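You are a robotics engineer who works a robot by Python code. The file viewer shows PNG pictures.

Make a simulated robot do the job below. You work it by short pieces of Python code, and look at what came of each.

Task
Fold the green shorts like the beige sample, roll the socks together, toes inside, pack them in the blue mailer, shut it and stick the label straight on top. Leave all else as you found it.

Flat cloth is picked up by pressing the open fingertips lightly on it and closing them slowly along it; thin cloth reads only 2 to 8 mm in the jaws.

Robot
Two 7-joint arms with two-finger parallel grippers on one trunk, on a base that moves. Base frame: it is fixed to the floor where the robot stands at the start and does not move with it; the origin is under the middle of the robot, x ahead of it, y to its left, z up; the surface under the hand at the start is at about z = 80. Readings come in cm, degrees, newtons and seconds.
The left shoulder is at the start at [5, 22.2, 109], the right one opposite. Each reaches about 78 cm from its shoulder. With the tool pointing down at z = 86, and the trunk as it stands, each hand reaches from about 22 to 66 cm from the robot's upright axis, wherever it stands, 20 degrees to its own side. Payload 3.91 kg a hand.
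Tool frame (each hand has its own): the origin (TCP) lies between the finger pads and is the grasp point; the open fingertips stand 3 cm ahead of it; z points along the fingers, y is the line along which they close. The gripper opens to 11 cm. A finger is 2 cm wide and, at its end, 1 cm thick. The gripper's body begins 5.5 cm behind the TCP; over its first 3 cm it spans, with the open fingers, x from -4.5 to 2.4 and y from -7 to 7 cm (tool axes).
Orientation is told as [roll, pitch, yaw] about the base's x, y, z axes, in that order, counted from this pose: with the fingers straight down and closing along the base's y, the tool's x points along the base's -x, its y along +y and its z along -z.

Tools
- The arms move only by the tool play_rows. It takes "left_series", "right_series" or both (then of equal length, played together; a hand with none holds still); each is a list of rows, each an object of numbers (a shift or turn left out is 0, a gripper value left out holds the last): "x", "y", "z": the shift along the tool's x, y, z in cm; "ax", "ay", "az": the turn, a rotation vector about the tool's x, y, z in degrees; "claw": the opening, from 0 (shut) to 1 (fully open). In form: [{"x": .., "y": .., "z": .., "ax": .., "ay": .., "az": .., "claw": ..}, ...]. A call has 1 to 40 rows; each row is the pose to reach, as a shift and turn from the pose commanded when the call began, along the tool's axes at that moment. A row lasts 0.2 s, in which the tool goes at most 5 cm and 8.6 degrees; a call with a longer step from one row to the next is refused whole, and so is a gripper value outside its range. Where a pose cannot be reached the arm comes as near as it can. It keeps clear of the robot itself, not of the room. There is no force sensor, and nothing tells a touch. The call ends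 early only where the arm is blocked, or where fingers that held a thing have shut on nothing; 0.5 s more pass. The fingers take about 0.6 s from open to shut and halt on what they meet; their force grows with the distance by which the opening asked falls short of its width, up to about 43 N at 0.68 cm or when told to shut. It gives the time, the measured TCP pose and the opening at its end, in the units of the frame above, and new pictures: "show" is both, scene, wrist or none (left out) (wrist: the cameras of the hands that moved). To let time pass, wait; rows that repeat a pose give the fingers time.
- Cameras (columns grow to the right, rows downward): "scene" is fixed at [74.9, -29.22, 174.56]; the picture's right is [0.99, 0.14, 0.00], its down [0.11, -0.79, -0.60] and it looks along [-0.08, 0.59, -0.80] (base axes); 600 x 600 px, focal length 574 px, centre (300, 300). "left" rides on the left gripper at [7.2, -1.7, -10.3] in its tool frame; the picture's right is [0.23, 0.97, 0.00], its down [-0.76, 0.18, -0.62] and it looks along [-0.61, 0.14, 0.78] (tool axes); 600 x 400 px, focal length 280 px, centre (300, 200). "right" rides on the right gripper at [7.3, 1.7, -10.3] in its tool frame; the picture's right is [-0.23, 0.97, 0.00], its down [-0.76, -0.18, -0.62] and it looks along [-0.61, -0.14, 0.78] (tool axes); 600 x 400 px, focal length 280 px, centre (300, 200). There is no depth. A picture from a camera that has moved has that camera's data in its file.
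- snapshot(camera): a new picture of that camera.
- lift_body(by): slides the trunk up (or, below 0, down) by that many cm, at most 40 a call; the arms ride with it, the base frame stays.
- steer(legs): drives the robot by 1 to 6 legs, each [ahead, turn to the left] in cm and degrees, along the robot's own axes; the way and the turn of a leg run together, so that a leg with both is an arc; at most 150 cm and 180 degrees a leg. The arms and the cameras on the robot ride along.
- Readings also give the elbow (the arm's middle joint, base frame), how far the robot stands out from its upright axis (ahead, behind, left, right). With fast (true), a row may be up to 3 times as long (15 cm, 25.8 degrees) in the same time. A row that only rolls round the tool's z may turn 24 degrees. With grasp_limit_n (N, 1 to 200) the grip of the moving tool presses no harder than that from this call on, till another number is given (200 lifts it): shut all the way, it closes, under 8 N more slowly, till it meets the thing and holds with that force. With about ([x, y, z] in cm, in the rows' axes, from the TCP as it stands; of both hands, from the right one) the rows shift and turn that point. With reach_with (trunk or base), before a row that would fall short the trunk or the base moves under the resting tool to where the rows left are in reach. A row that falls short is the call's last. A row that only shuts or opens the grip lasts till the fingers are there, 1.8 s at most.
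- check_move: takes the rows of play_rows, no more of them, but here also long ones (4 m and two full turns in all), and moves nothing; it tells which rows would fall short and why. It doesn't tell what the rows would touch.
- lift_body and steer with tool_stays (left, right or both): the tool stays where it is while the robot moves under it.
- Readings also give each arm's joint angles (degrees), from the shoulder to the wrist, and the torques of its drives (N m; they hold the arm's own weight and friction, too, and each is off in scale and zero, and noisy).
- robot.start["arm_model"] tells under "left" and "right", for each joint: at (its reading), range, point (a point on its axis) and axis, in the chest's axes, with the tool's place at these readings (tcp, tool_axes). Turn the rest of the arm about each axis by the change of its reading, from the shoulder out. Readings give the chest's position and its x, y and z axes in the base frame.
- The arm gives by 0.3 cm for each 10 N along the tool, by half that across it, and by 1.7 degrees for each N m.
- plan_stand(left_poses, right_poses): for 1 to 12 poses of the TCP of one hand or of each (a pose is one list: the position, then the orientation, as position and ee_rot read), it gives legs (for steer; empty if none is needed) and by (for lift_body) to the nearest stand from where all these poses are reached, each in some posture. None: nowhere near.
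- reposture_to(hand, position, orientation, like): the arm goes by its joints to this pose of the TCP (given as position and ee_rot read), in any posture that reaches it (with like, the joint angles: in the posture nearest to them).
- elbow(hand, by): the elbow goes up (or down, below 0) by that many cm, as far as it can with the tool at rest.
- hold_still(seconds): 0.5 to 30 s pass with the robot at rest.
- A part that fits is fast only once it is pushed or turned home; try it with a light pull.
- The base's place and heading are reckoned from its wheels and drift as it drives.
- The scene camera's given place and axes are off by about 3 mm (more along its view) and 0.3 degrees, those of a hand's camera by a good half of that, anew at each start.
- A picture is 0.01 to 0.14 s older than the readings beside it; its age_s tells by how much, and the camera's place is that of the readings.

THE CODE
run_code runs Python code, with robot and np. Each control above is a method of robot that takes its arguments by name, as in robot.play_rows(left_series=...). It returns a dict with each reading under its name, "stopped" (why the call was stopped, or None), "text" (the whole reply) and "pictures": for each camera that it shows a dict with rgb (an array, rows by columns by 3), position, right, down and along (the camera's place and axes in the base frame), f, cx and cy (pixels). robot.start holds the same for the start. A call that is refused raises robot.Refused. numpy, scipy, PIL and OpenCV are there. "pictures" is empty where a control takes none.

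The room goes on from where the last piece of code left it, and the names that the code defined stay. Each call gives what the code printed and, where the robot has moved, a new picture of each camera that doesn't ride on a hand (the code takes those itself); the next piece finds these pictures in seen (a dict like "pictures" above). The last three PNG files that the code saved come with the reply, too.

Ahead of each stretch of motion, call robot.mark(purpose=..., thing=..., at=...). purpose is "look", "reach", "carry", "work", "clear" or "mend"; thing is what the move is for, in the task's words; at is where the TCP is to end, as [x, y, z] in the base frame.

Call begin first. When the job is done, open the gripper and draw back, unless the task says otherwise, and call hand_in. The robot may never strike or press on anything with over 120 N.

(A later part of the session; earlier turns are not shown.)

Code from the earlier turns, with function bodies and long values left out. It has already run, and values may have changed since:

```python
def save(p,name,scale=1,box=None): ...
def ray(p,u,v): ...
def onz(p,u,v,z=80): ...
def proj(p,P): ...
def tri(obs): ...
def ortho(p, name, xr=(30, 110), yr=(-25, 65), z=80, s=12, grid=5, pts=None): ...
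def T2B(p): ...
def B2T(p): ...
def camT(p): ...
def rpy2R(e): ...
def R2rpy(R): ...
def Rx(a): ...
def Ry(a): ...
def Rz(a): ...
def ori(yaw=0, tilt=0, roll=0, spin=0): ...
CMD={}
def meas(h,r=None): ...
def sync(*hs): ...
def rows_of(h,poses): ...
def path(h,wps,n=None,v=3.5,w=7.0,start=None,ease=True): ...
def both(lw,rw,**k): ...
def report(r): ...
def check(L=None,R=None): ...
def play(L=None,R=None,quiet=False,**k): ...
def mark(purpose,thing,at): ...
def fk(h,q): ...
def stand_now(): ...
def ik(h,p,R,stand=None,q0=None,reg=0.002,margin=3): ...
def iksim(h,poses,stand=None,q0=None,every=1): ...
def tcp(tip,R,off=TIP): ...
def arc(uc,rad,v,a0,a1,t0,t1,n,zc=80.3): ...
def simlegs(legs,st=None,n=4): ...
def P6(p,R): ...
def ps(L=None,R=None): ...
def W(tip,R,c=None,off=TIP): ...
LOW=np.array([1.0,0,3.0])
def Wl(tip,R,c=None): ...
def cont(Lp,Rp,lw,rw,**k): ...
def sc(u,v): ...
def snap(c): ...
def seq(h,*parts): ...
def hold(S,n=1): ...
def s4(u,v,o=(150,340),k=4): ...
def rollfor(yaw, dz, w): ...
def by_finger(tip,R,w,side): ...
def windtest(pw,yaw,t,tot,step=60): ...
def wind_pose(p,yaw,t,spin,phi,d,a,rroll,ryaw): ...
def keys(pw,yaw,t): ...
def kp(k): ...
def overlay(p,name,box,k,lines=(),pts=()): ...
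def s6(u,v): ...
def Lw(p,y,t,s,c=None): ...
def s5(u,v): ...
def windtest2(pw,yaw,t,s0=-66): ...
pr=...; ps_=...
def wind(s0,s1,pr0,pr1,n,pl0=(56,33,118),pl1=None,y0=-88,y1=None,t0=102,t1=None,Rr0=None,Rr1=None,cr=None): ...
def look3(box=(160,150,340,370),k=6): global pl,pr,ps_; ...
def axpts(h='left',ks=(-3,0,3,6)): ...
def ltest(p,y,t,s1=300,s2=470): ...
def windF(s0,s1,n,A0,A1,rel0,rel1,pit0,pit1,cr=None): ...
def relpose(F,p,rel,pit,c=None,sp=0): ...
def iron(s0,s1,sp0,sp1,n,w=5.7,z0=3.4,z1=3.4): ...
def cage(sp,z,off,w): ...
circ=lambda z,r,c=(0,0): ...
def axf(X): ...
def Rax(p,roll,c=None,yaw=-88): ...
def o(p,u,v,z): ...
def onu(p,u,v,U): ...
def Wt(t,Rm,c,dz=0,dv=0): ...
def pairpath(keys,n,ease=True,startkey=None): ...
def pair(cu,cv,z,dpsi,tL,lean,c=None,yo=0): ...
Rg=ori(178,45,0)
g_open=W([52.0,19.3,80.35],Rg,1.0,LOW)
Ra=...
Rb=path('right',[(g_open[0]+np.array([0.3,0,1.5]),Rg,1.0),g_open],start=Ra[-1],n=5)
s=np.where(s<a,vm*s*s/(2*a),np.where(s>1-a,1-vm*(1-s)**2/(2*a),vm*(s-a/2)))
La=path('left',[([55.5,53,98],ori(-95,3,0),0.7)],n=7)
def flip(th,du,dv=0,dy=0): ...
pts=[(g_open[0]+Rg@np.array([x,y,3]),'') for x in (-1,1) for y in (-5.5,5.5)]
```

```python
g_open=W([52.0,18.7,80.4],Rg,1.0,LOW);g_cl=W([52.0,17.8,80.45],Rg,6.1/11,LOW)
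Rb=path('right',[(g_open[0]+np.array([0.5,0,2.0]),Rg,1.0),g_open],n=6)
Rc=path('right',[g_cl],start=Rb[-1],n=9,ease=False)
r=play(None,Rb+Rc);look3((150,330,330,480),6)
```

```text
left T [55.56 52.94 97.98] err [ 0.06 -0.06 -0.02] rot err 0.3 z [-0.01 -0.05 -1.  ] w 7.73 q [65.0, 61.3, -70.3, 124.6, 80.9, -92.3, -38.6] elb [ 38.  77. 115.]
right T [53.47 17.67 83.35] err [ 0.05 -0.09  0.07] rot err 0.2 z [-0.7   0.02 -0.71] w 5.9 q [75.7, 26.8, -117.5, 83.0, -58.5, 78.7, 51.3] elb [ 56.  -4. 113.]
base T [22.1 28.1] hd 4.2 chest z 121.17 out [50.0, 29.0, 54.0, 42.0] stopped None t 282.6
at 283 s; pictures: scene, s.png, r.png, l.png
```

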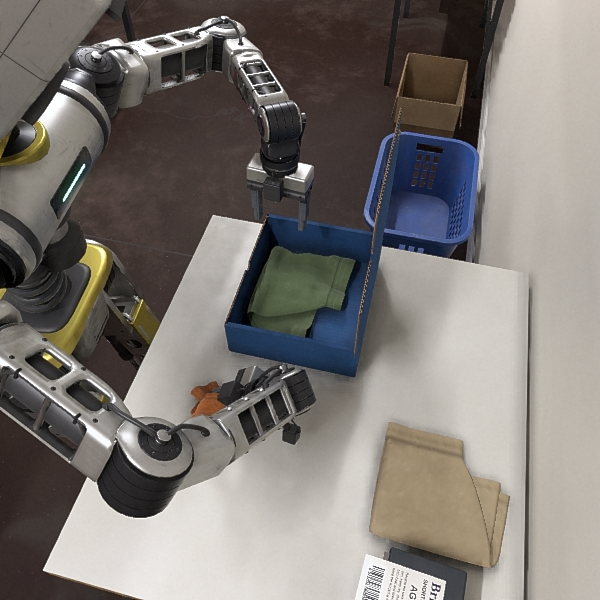

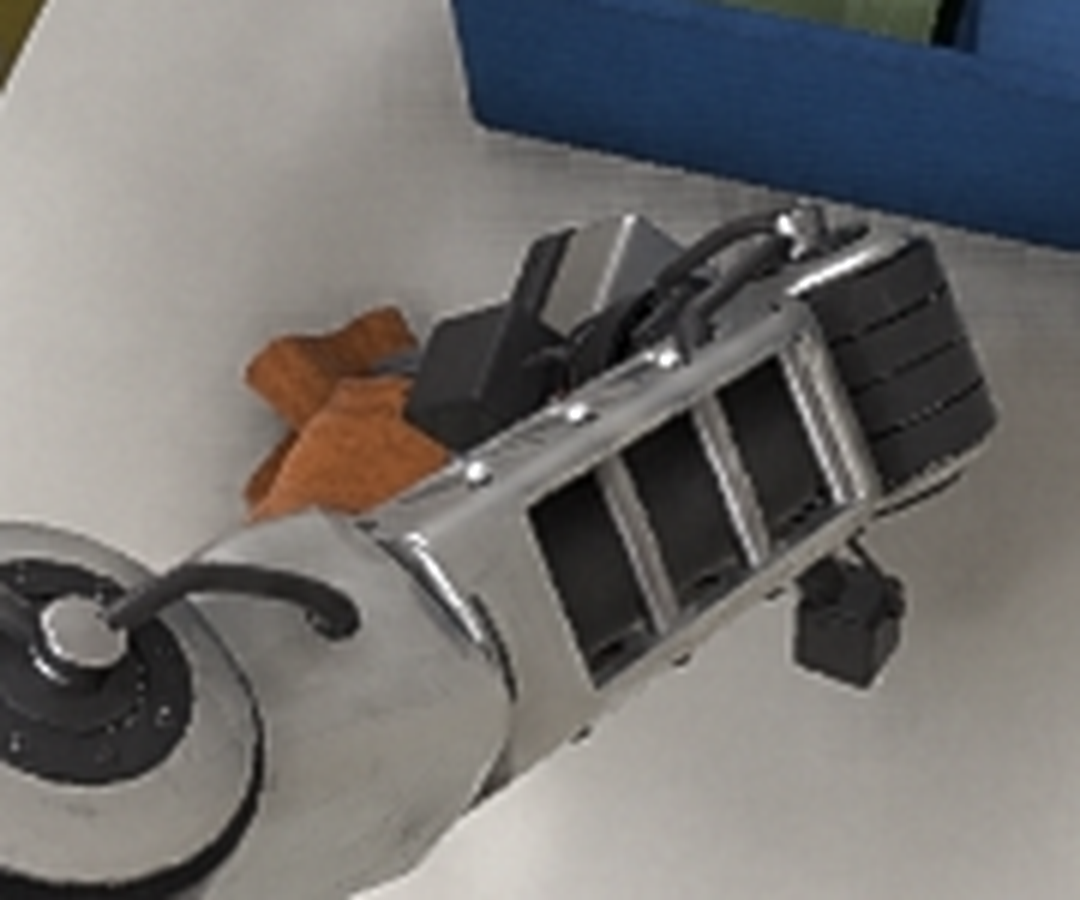

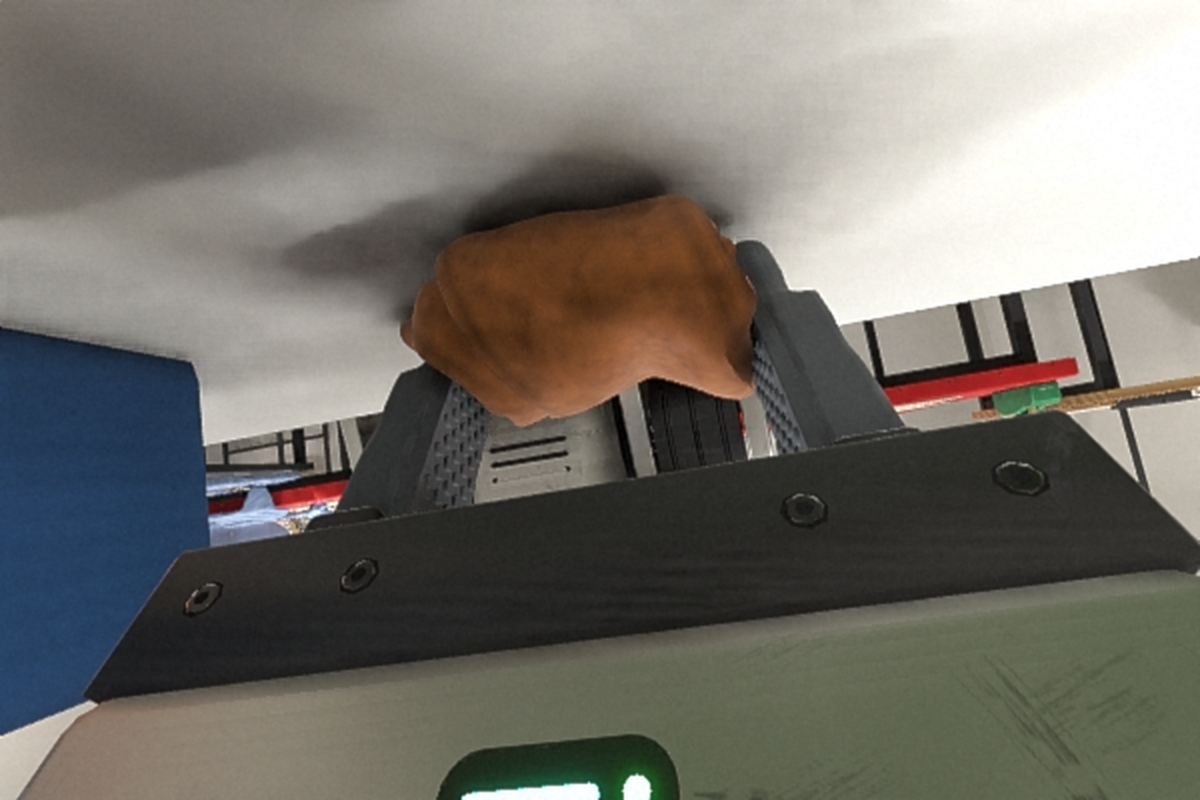

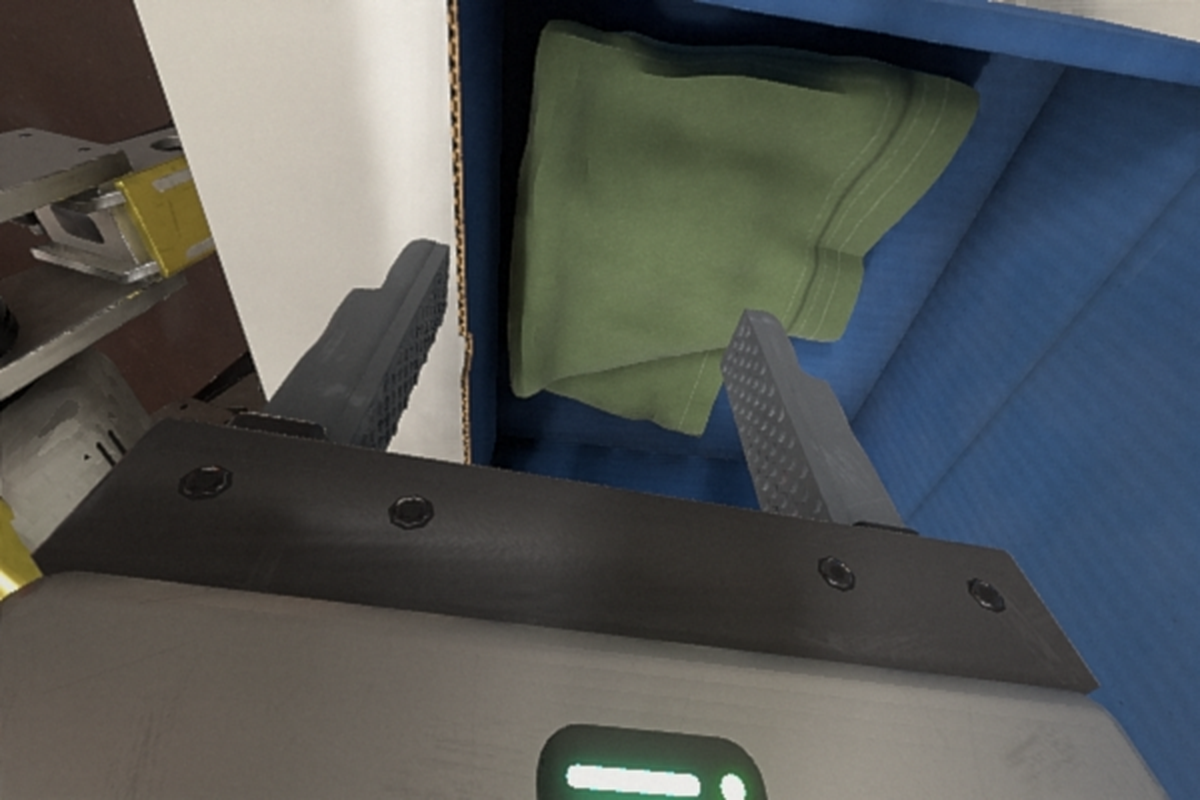

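```python
C0=np.array([52.8,17.8,82.2]);cT=Rg.T@(C0-g_cl[0])
def flip(th,du,dv=0,dy=0):
    Rm=ori(178+dy,45-th,0);z=np.interp(th,[0,30,60,90,110],[82.2,82.6,83.15,83.45,83.35])
    return (np.array([C0[0]+du,C0[1]+dv,z])-Rm@cT,Rm,None)
n=19;s=np.arange(1,n+1)/n;a=0.12;vm=1/(1-a);s=np.where(s<a,vm*s*s/(2*a),np.where(s>1-a,1-vm*(1-s)**2/(2*a),vm*(s-a/2)))
Rf=[flip(110*k,10*np.interp(k,[0,0.15,0.88,1],[0,0.05,1,0.98]),0,-15*k) for k in s]
r=check(None,Rf)
if 'every row' in r['text']:
    mark('work','sock roll',Rf[-1][0])
    r=play(None,Rf);look3((180,330,360,480),6)
```

```text
every row is in reach
left T [55.56 52.93 97.99] err [ 0.06 -0.07 -0.01] rot err 0.3 z [-0.01 -0.05 -1.  ] w 7.73 q [65.1, 61.3, -70.2, 124.7, 81.0, -92.4, -38.6] elb [ 38.  77. 115.]
right T [61.43 18.09 83.61] err [ 0.   -0.04  0.05] rot err 0.4 z [ 0.87 -0.26 -0.42] w 5.92 q [73.5, 7.6, -141.3, 108.0, -164.3, 107.5, 153.2] elb [ 57.   6. 111.]
base T [22.1 28.1] hd 4.2 chest z 121.09 out [43.0, 29.0, 54.0, 31.0] stopped None t 287.2
at 287 s; pictures: scene, s.png, r.png, l.png
```

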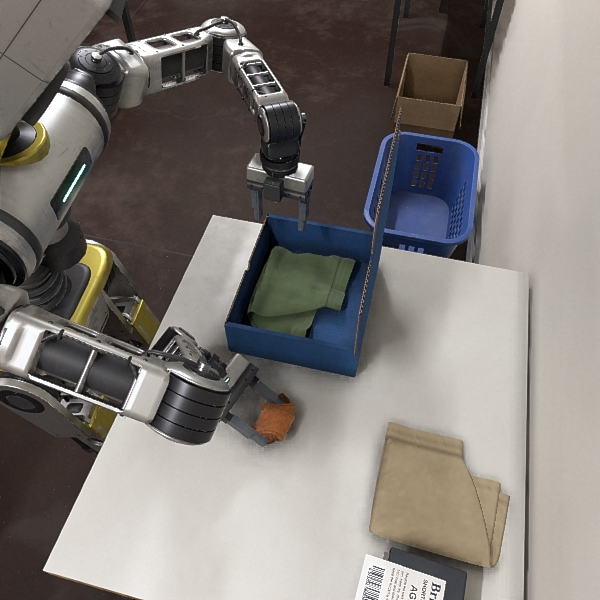

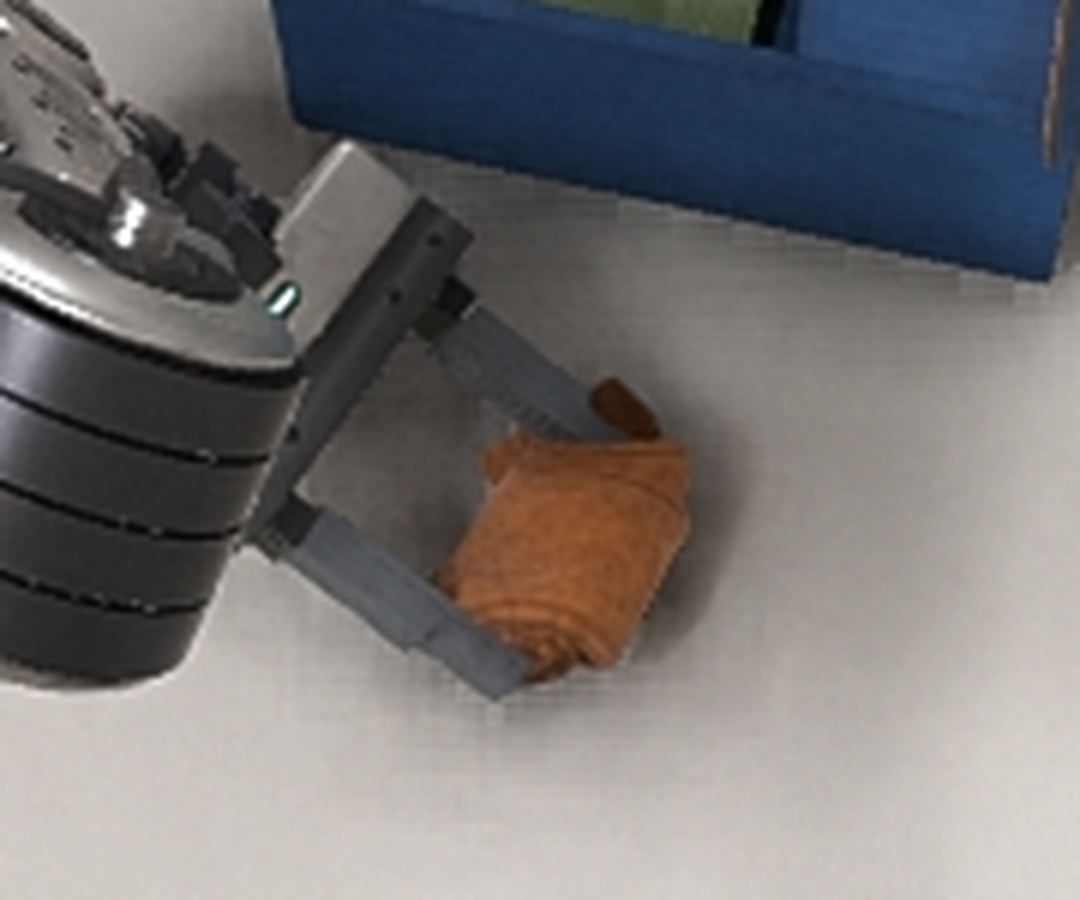

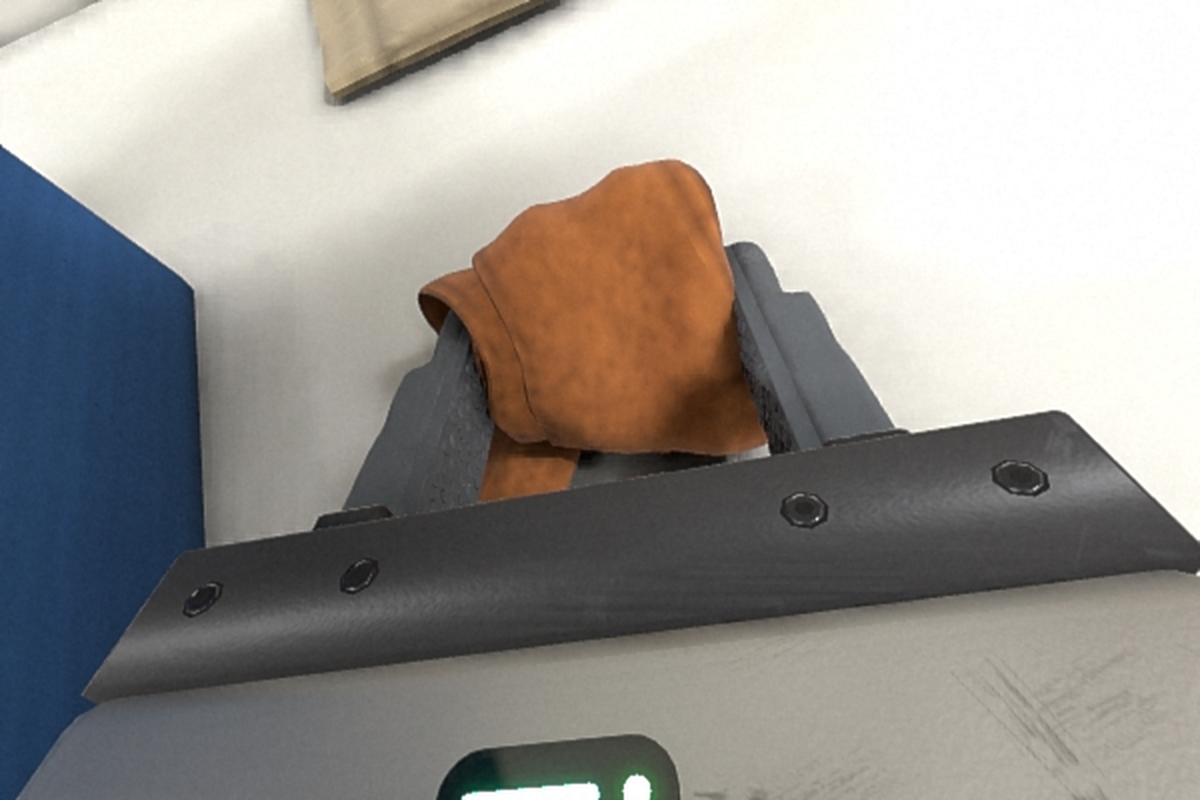

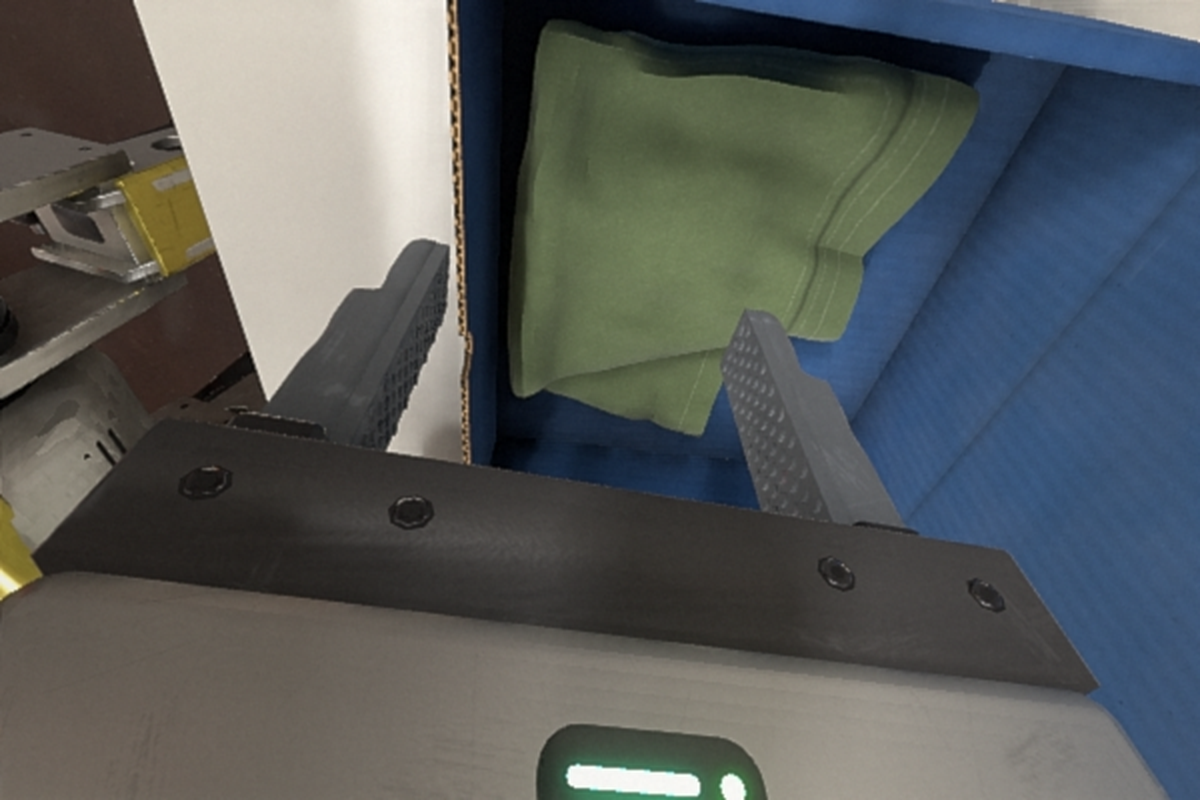

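```python
for nm,a in [('heel top',[(ps_,280,440.5),(pr,340,82)]),('heel bottom',[(ps_,253.5,426.5),(pr,382,222)]),('instep top inner',[(ps_,294.5,404.5),(pr,211,147)]),('instep top outer',[(ps_,294.5,416),(pr,238,130)]),('instep near',[(ps_,266.5,402.5),(pr,262,220)])]:
    X,e=tri(a);print(nm,np.round(X,1),e)
save(ps_,'s.png',14,(235,380,315,460))
```

```text
heel top [65.3 14.3 84.6] [0.12, 0.12]
heel bottom [59.4 16.1 82.4] [0.85, 0.85]
instep top inner [66.  21.6 83.8] [0.11, 0.11]
instep top outer [66.5 19.8 83.4] [0.05, 0.05]
instep near [61.  20.7 83.4] [0.36, 0.36]
at 287 s; pictures: s.png
```

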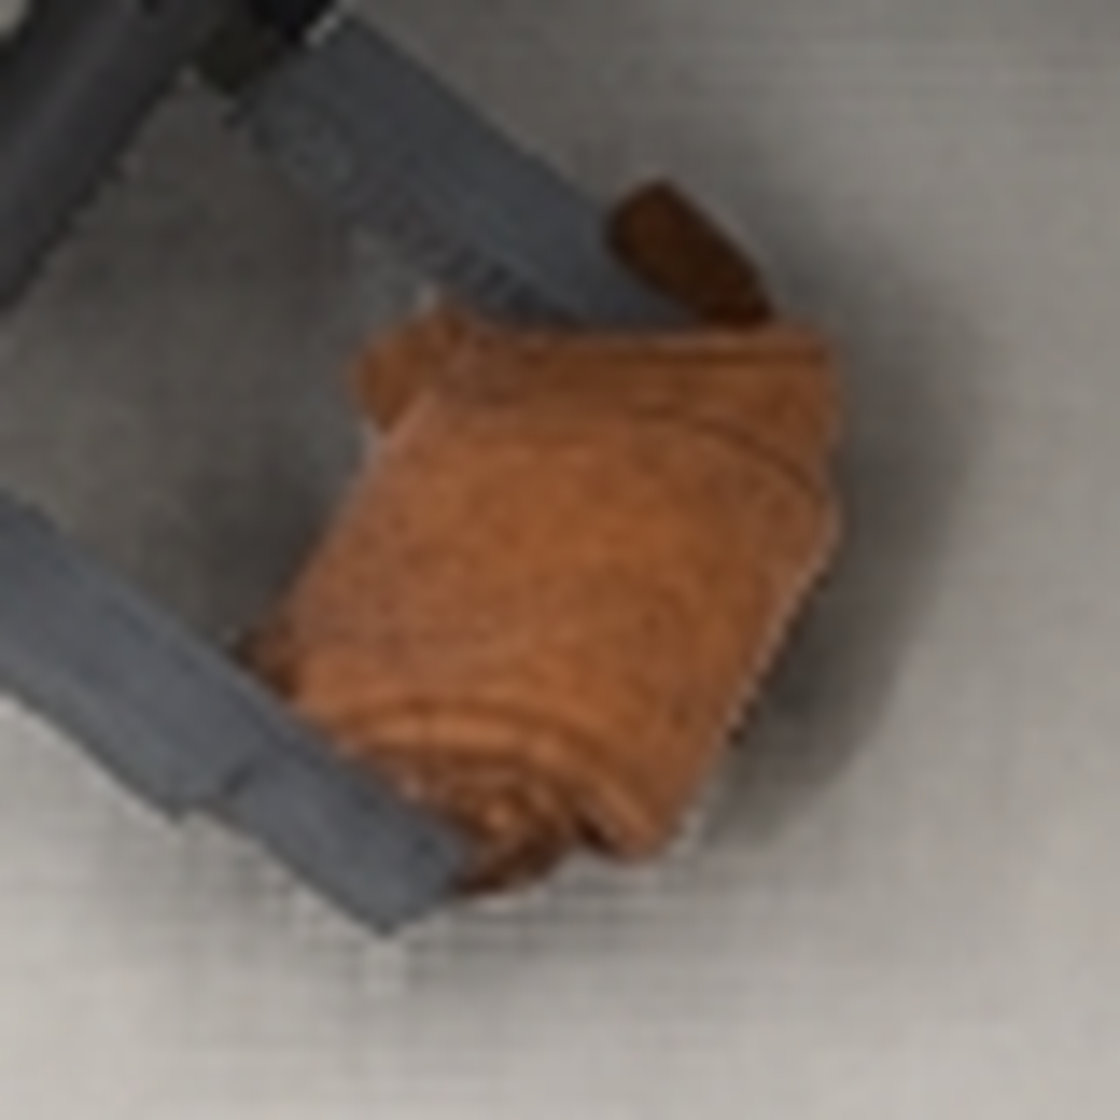

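```python
def flip2(du,dv,dy,z,th=110,c=None):
    Rm=ori(178+dy,45-th,0);return (np.array([C0[0]+du,C0[1]+dv,z])-Rm@cT,Rm,c)
for dy in (-18,-21,-24):
    Rf2=path('right',[flip2(8.3,0.5,(dy-15)/2,83.05),flip2(6.5,1.1,dy,82.9)],n=8)
    r=check(None,Rf2)
    if 'every row' in r['text']: break
print(dy)
if 'every row' in r['text']:
    r=play(None,Rf2);look3((215,370,315,460),11)
```

```text
every row is in reach
-18
left T [55.56 52.93 97.98] err [ 0.06 -0.07 -0.02] rot err 0.3 z [-0.01 -0.05 -1.  ] w 7.73 q [65.1, 61.3, -70.2, 124.7, 81.0, -92.4, -38.6] elb [ 38.  77. 115.]
right T [58.19 19.22 83.23] err [ 0.05 -0.07  0.12] rot err 0.5 z [ 0.86 -0.31 -0.42] w 5.92 q [68.8, 4.8, -138.9, 107.9, -162.3, 114.3, 154.6] elb [ 56.   7. 109.]
base T [22.1 28.1] hd 4.2 chest z 121.09 out [41.0, 29.0, 54.0, 30.0] stopped None t 289.2
at 290 s; pictures: scene, s.png, r.png, l.png
```

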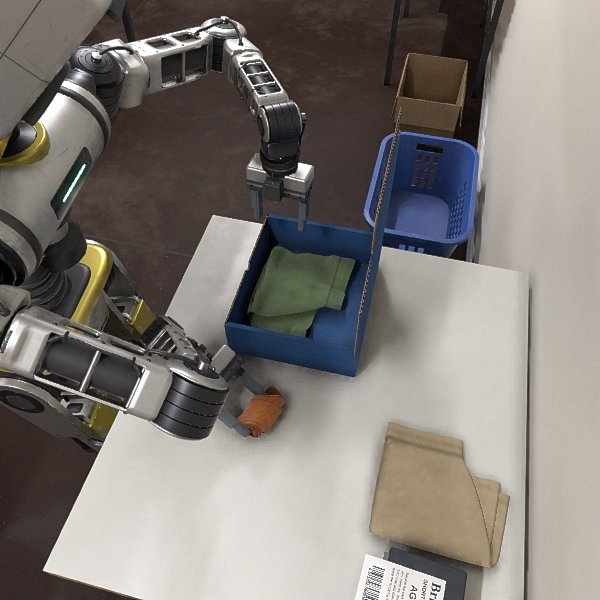

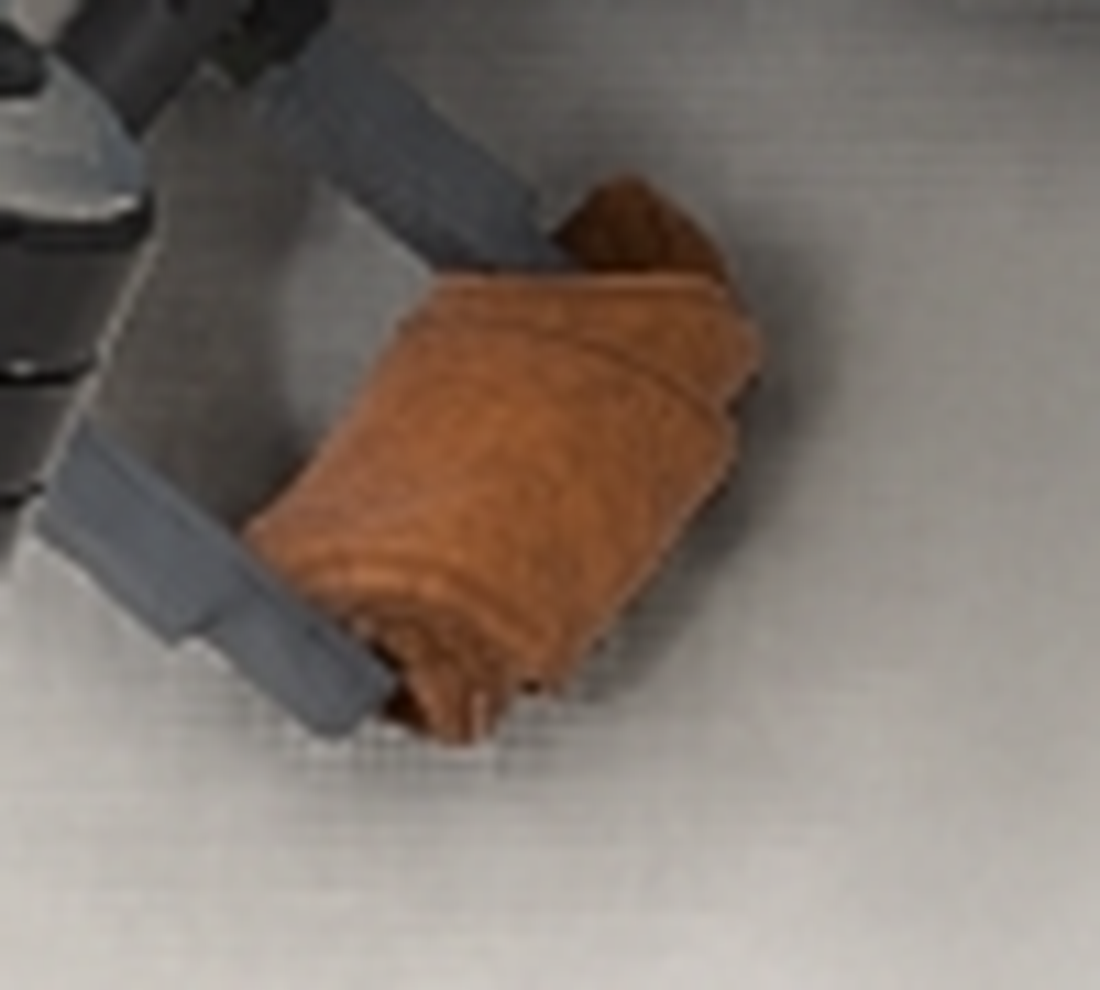

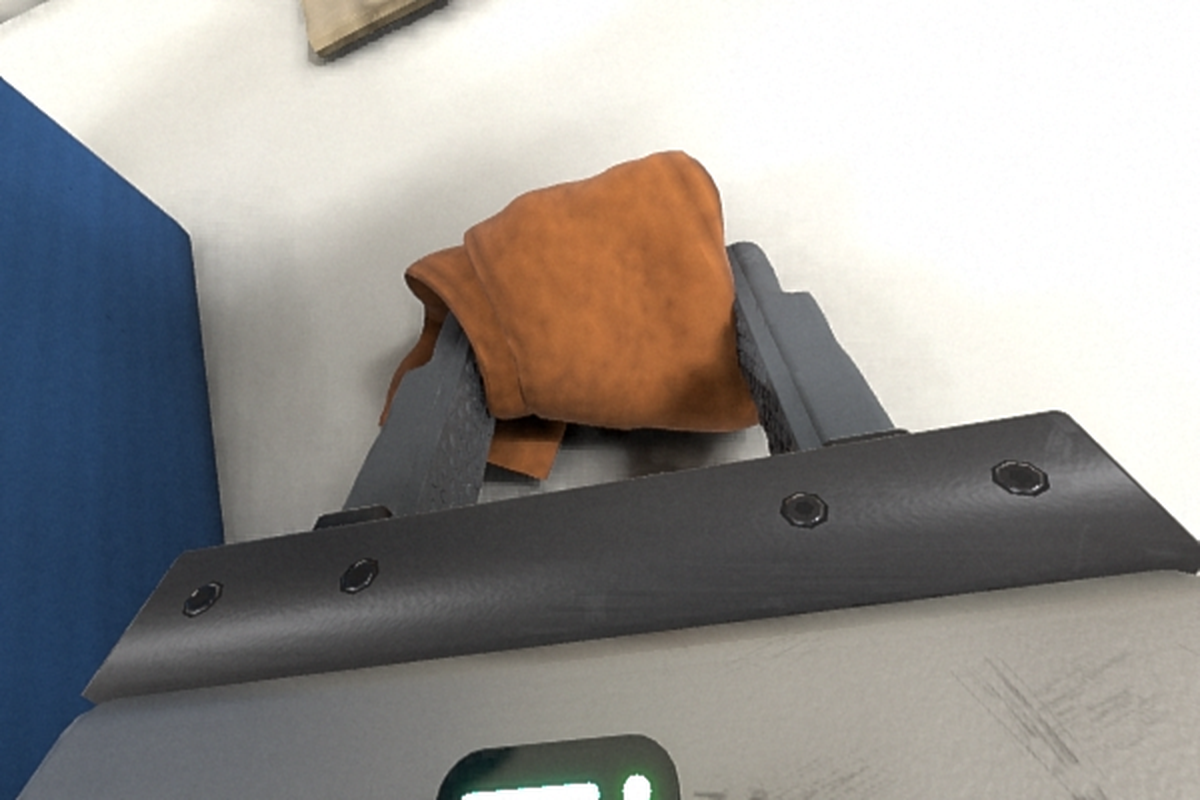

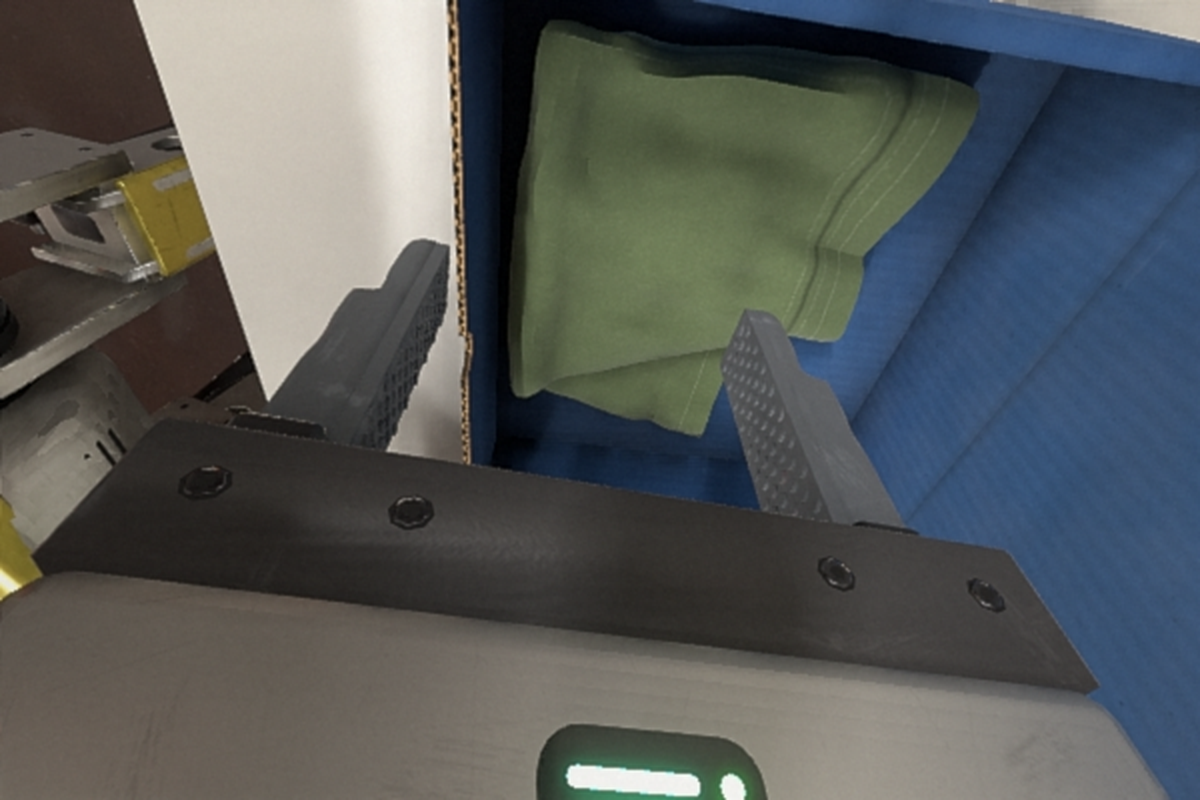

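```python
pe,Re=CMD['right'];zz=Re[:,2];yy=Re[:,1]
mark('clear','sock roll',[58,8,96])
R=[(pe-zz*d,Re,c) for d,c in [(0,0.58),(0.1,0.63),(0.3,0.7),(0.6,0.78),(1.0,0.86),(1.5,0.92)]]
R+=path('right',[(pe-zz*2.0+np.array([0,0,3.5]),ori(160,-56,0),0.92),(pe+np.array([0,-3,10]),ori(165,-35,0),0.92)],start=R[-1],n=8)
r=check(None,R)
if 'every row' in r['text']:
    r=play(None,R);look3((215,360,335,470),9)
```

```text
every row is in reach
left T [55.56 52.95 97.98] err [ 0.06 -0.05 -0.02] rot err 0.2 z [-0.01 -0.05 -1.  ] w 7.73 q [65.1, 61.3, -70.2, 124.7, 81.0, -92.5, -38.6] elb [ 38.  77. 115.]
right T [58.11 16.31 93.24] err [-0.03  0.02  0.13] rot err 0.2 z [ 0.56 -0.15 -0.82] w 10.14 q [96.5, 28.2, -127.7, 135.5, -138.3, 86.9, 137.5] elb [ 57.  -4. 123.]
base T [22.1 28.1] hd 4.2 chest z 121.07 out [41.0, 29.0, 54.0, 42.0] stopped None t 293.2
at 293 s; pictures: scene, s.png, r.png, l.png
```

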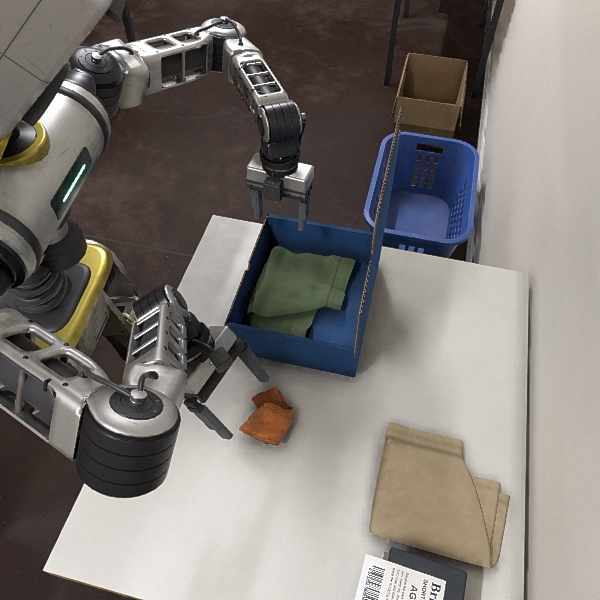

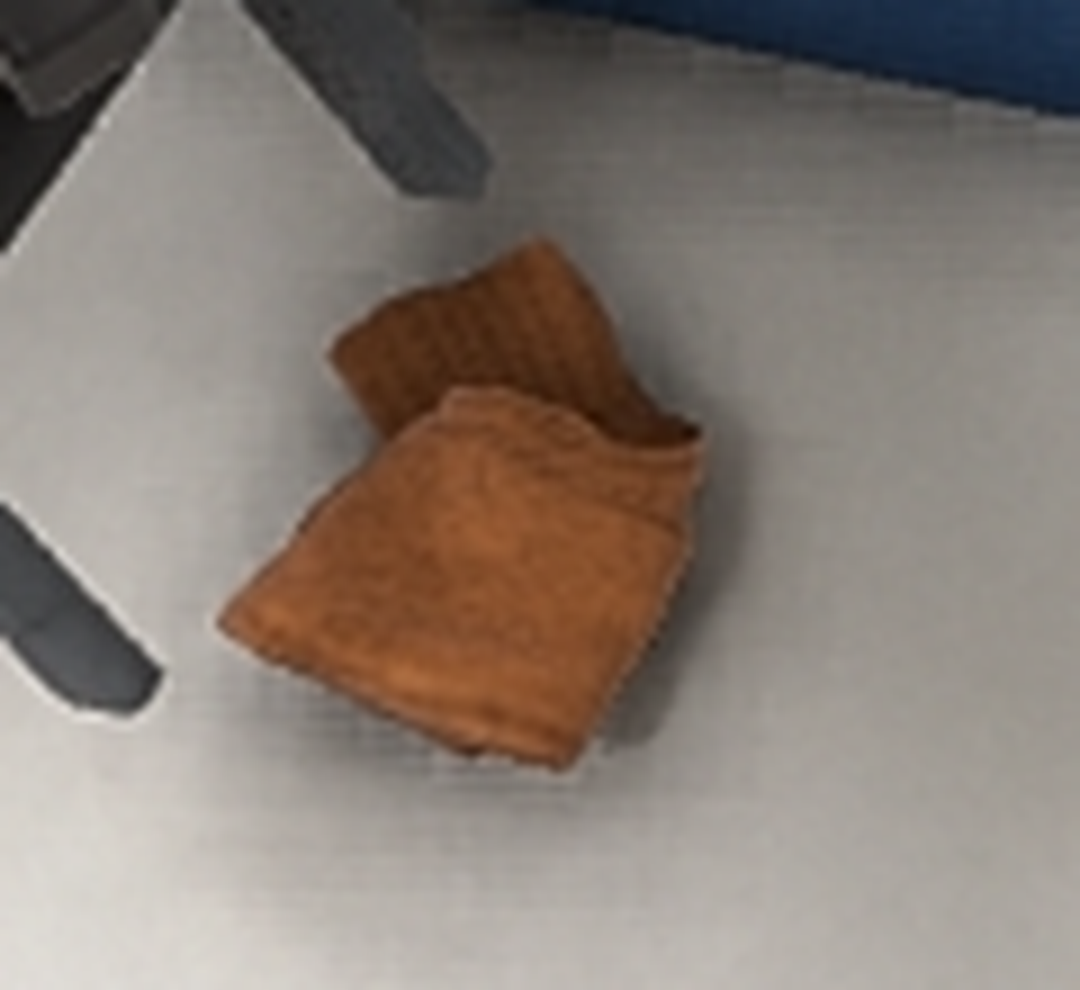

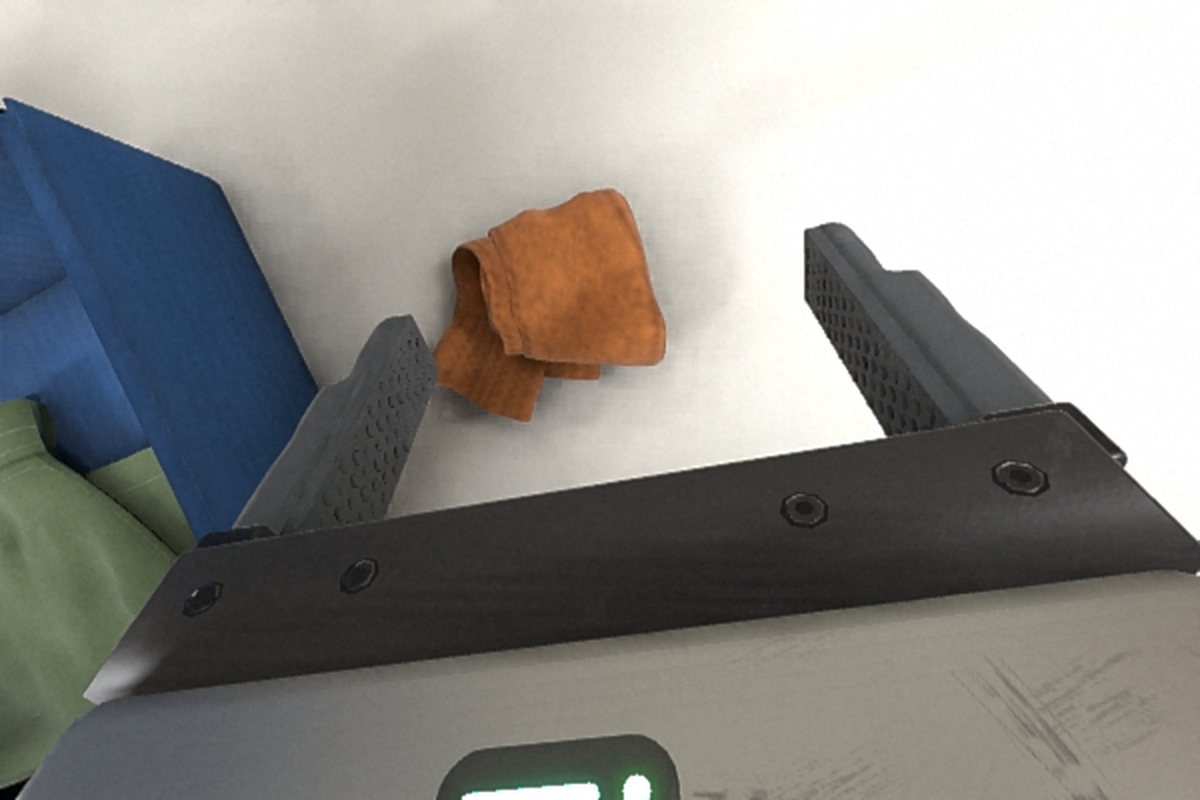

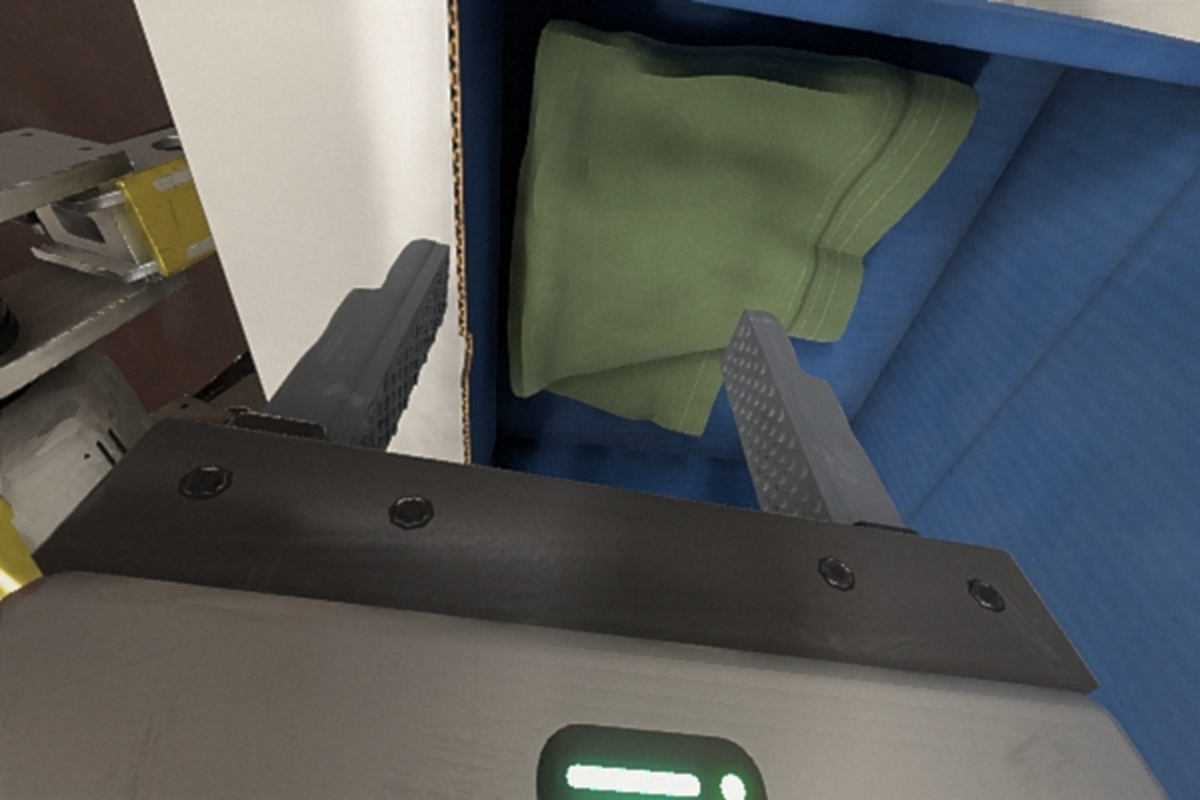

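```python
S=lambda x,y:(ps_,215+x/9,360+y/9)
for nm,a in [('heel +u',[S(568,768),(pr,307,96)]),('heel -u',[S(220,622),(pr,331,180)]),('instep +u',[S(703,440),(pr,228,125)]),('instep -u',[S(450,392),(pr,254,176)]),('cuff heel',[S(330,355),(pr,264,210)]),('cuff instep',[S(540,237),(pr,217,190)])]:
    X,e=tri(a);print(nm,np.round(X,1),e)
print('outer cuff',o(pr,299,189,80.3),o(pr,273,189,80.3))
ortho(ps_,'a.png',(53,71),(10,28),82,50,grid=2);ortho(pr,'b.png',(53,71),(10,28),82,50,grid=2)
```

```text
heel +u [65.  14.1 82.7] [0.14, 0.14]
heel -u [57.9 15.2 83.2] [0.07, 0.07]
instep +u [65.8 21.1 83. ] [0.12, 0.12]
instep -u [60.9 20.8 83.5] [0.03, 0.03]
cuff heel [58.1 21.7 81.9] [0.05, 0.05]
cuff instep [61.5 24.8 82.4] [0.2, 0.2]
outer cuff [58.4 18.3 80.3] [59.5 20.5 80.3]
at 293 s; pictures: a.png, b.png
```

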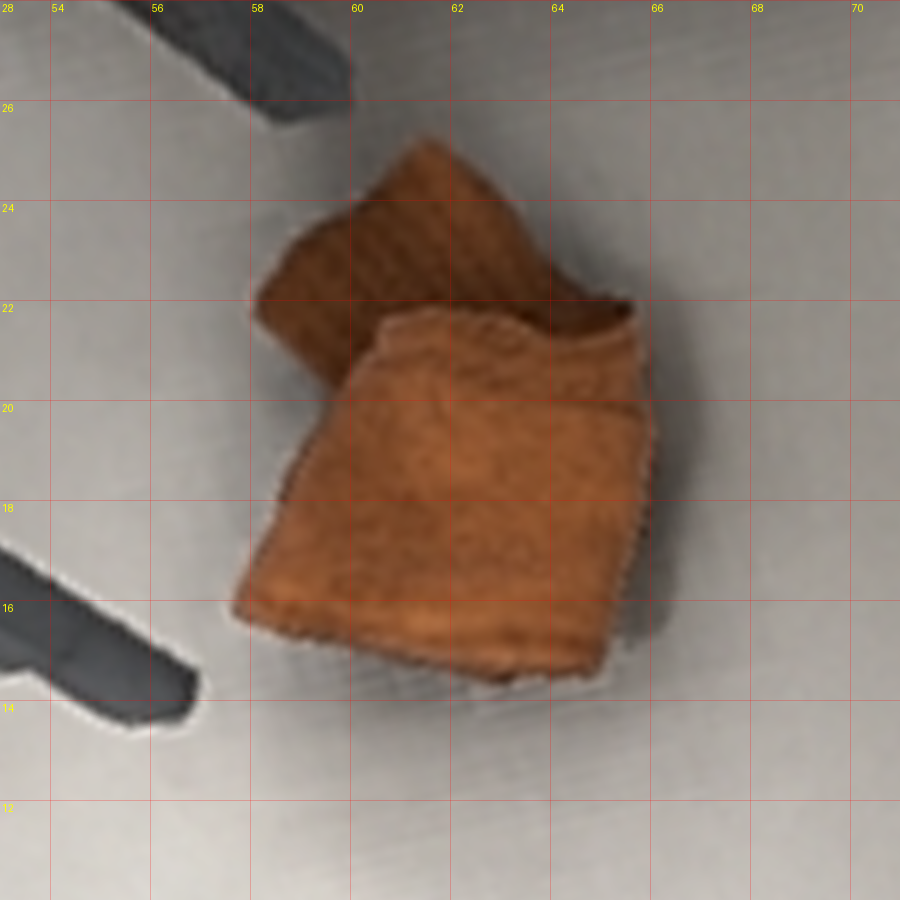

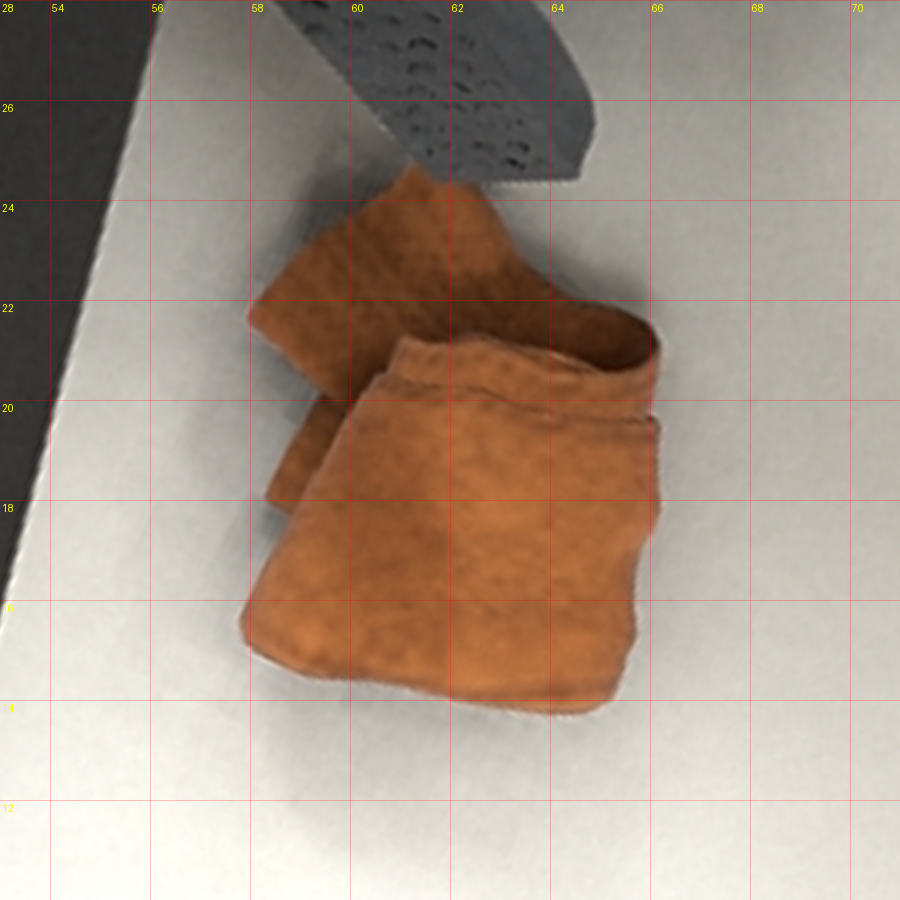

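```python
Rk=ori(-103,0,0);gk=np.array([62.2,17.6,83.35])
R=seq('right',([([61,17,92.5],ori(-128,-8,0),0.9),(gk+[0,0,5],Rk,0.9),(gk,Rk,0.9)],dict(w=7.8)),([(gk,Rk,3.6/11)],dict(n=8,ease=False)))
print(len(R));r=check(None,R)
if 'every row' in r['text']:
    mark('reach','sock roll',gk)
    r=play(None,R);look3((215,330,365,480),7)
```

```text
26
every row is in reach
left T [55.55 52.94 97.98] err [ 0.05 -0.06 -0.02] rot err 0.3 z [-0.01 -0.05 -1.  ] w 7.73 q [64.8, 61.3, -70.4, 124.6, 80.7, -92.2, -38.7] elb [ 38.  77. 115.]
right T [62.26 17.58 83.46] err [ 0.06 -0.02  0.11] rot err 0.4 z [ 0. -0. -1.] w 3.38 q [88.8, 29.4, -126.3, 101.8, -100.2, 54.2, 3.0] elb [ 56.  -5. 120.]
base T [22.1 28.1] hd 4.2 chest z 121.31 out [45.0, 29.0, 54.0, 43.0] stopped None t 299.8
at 300 s; pictures: scene, s.png, r.png, l.png
```

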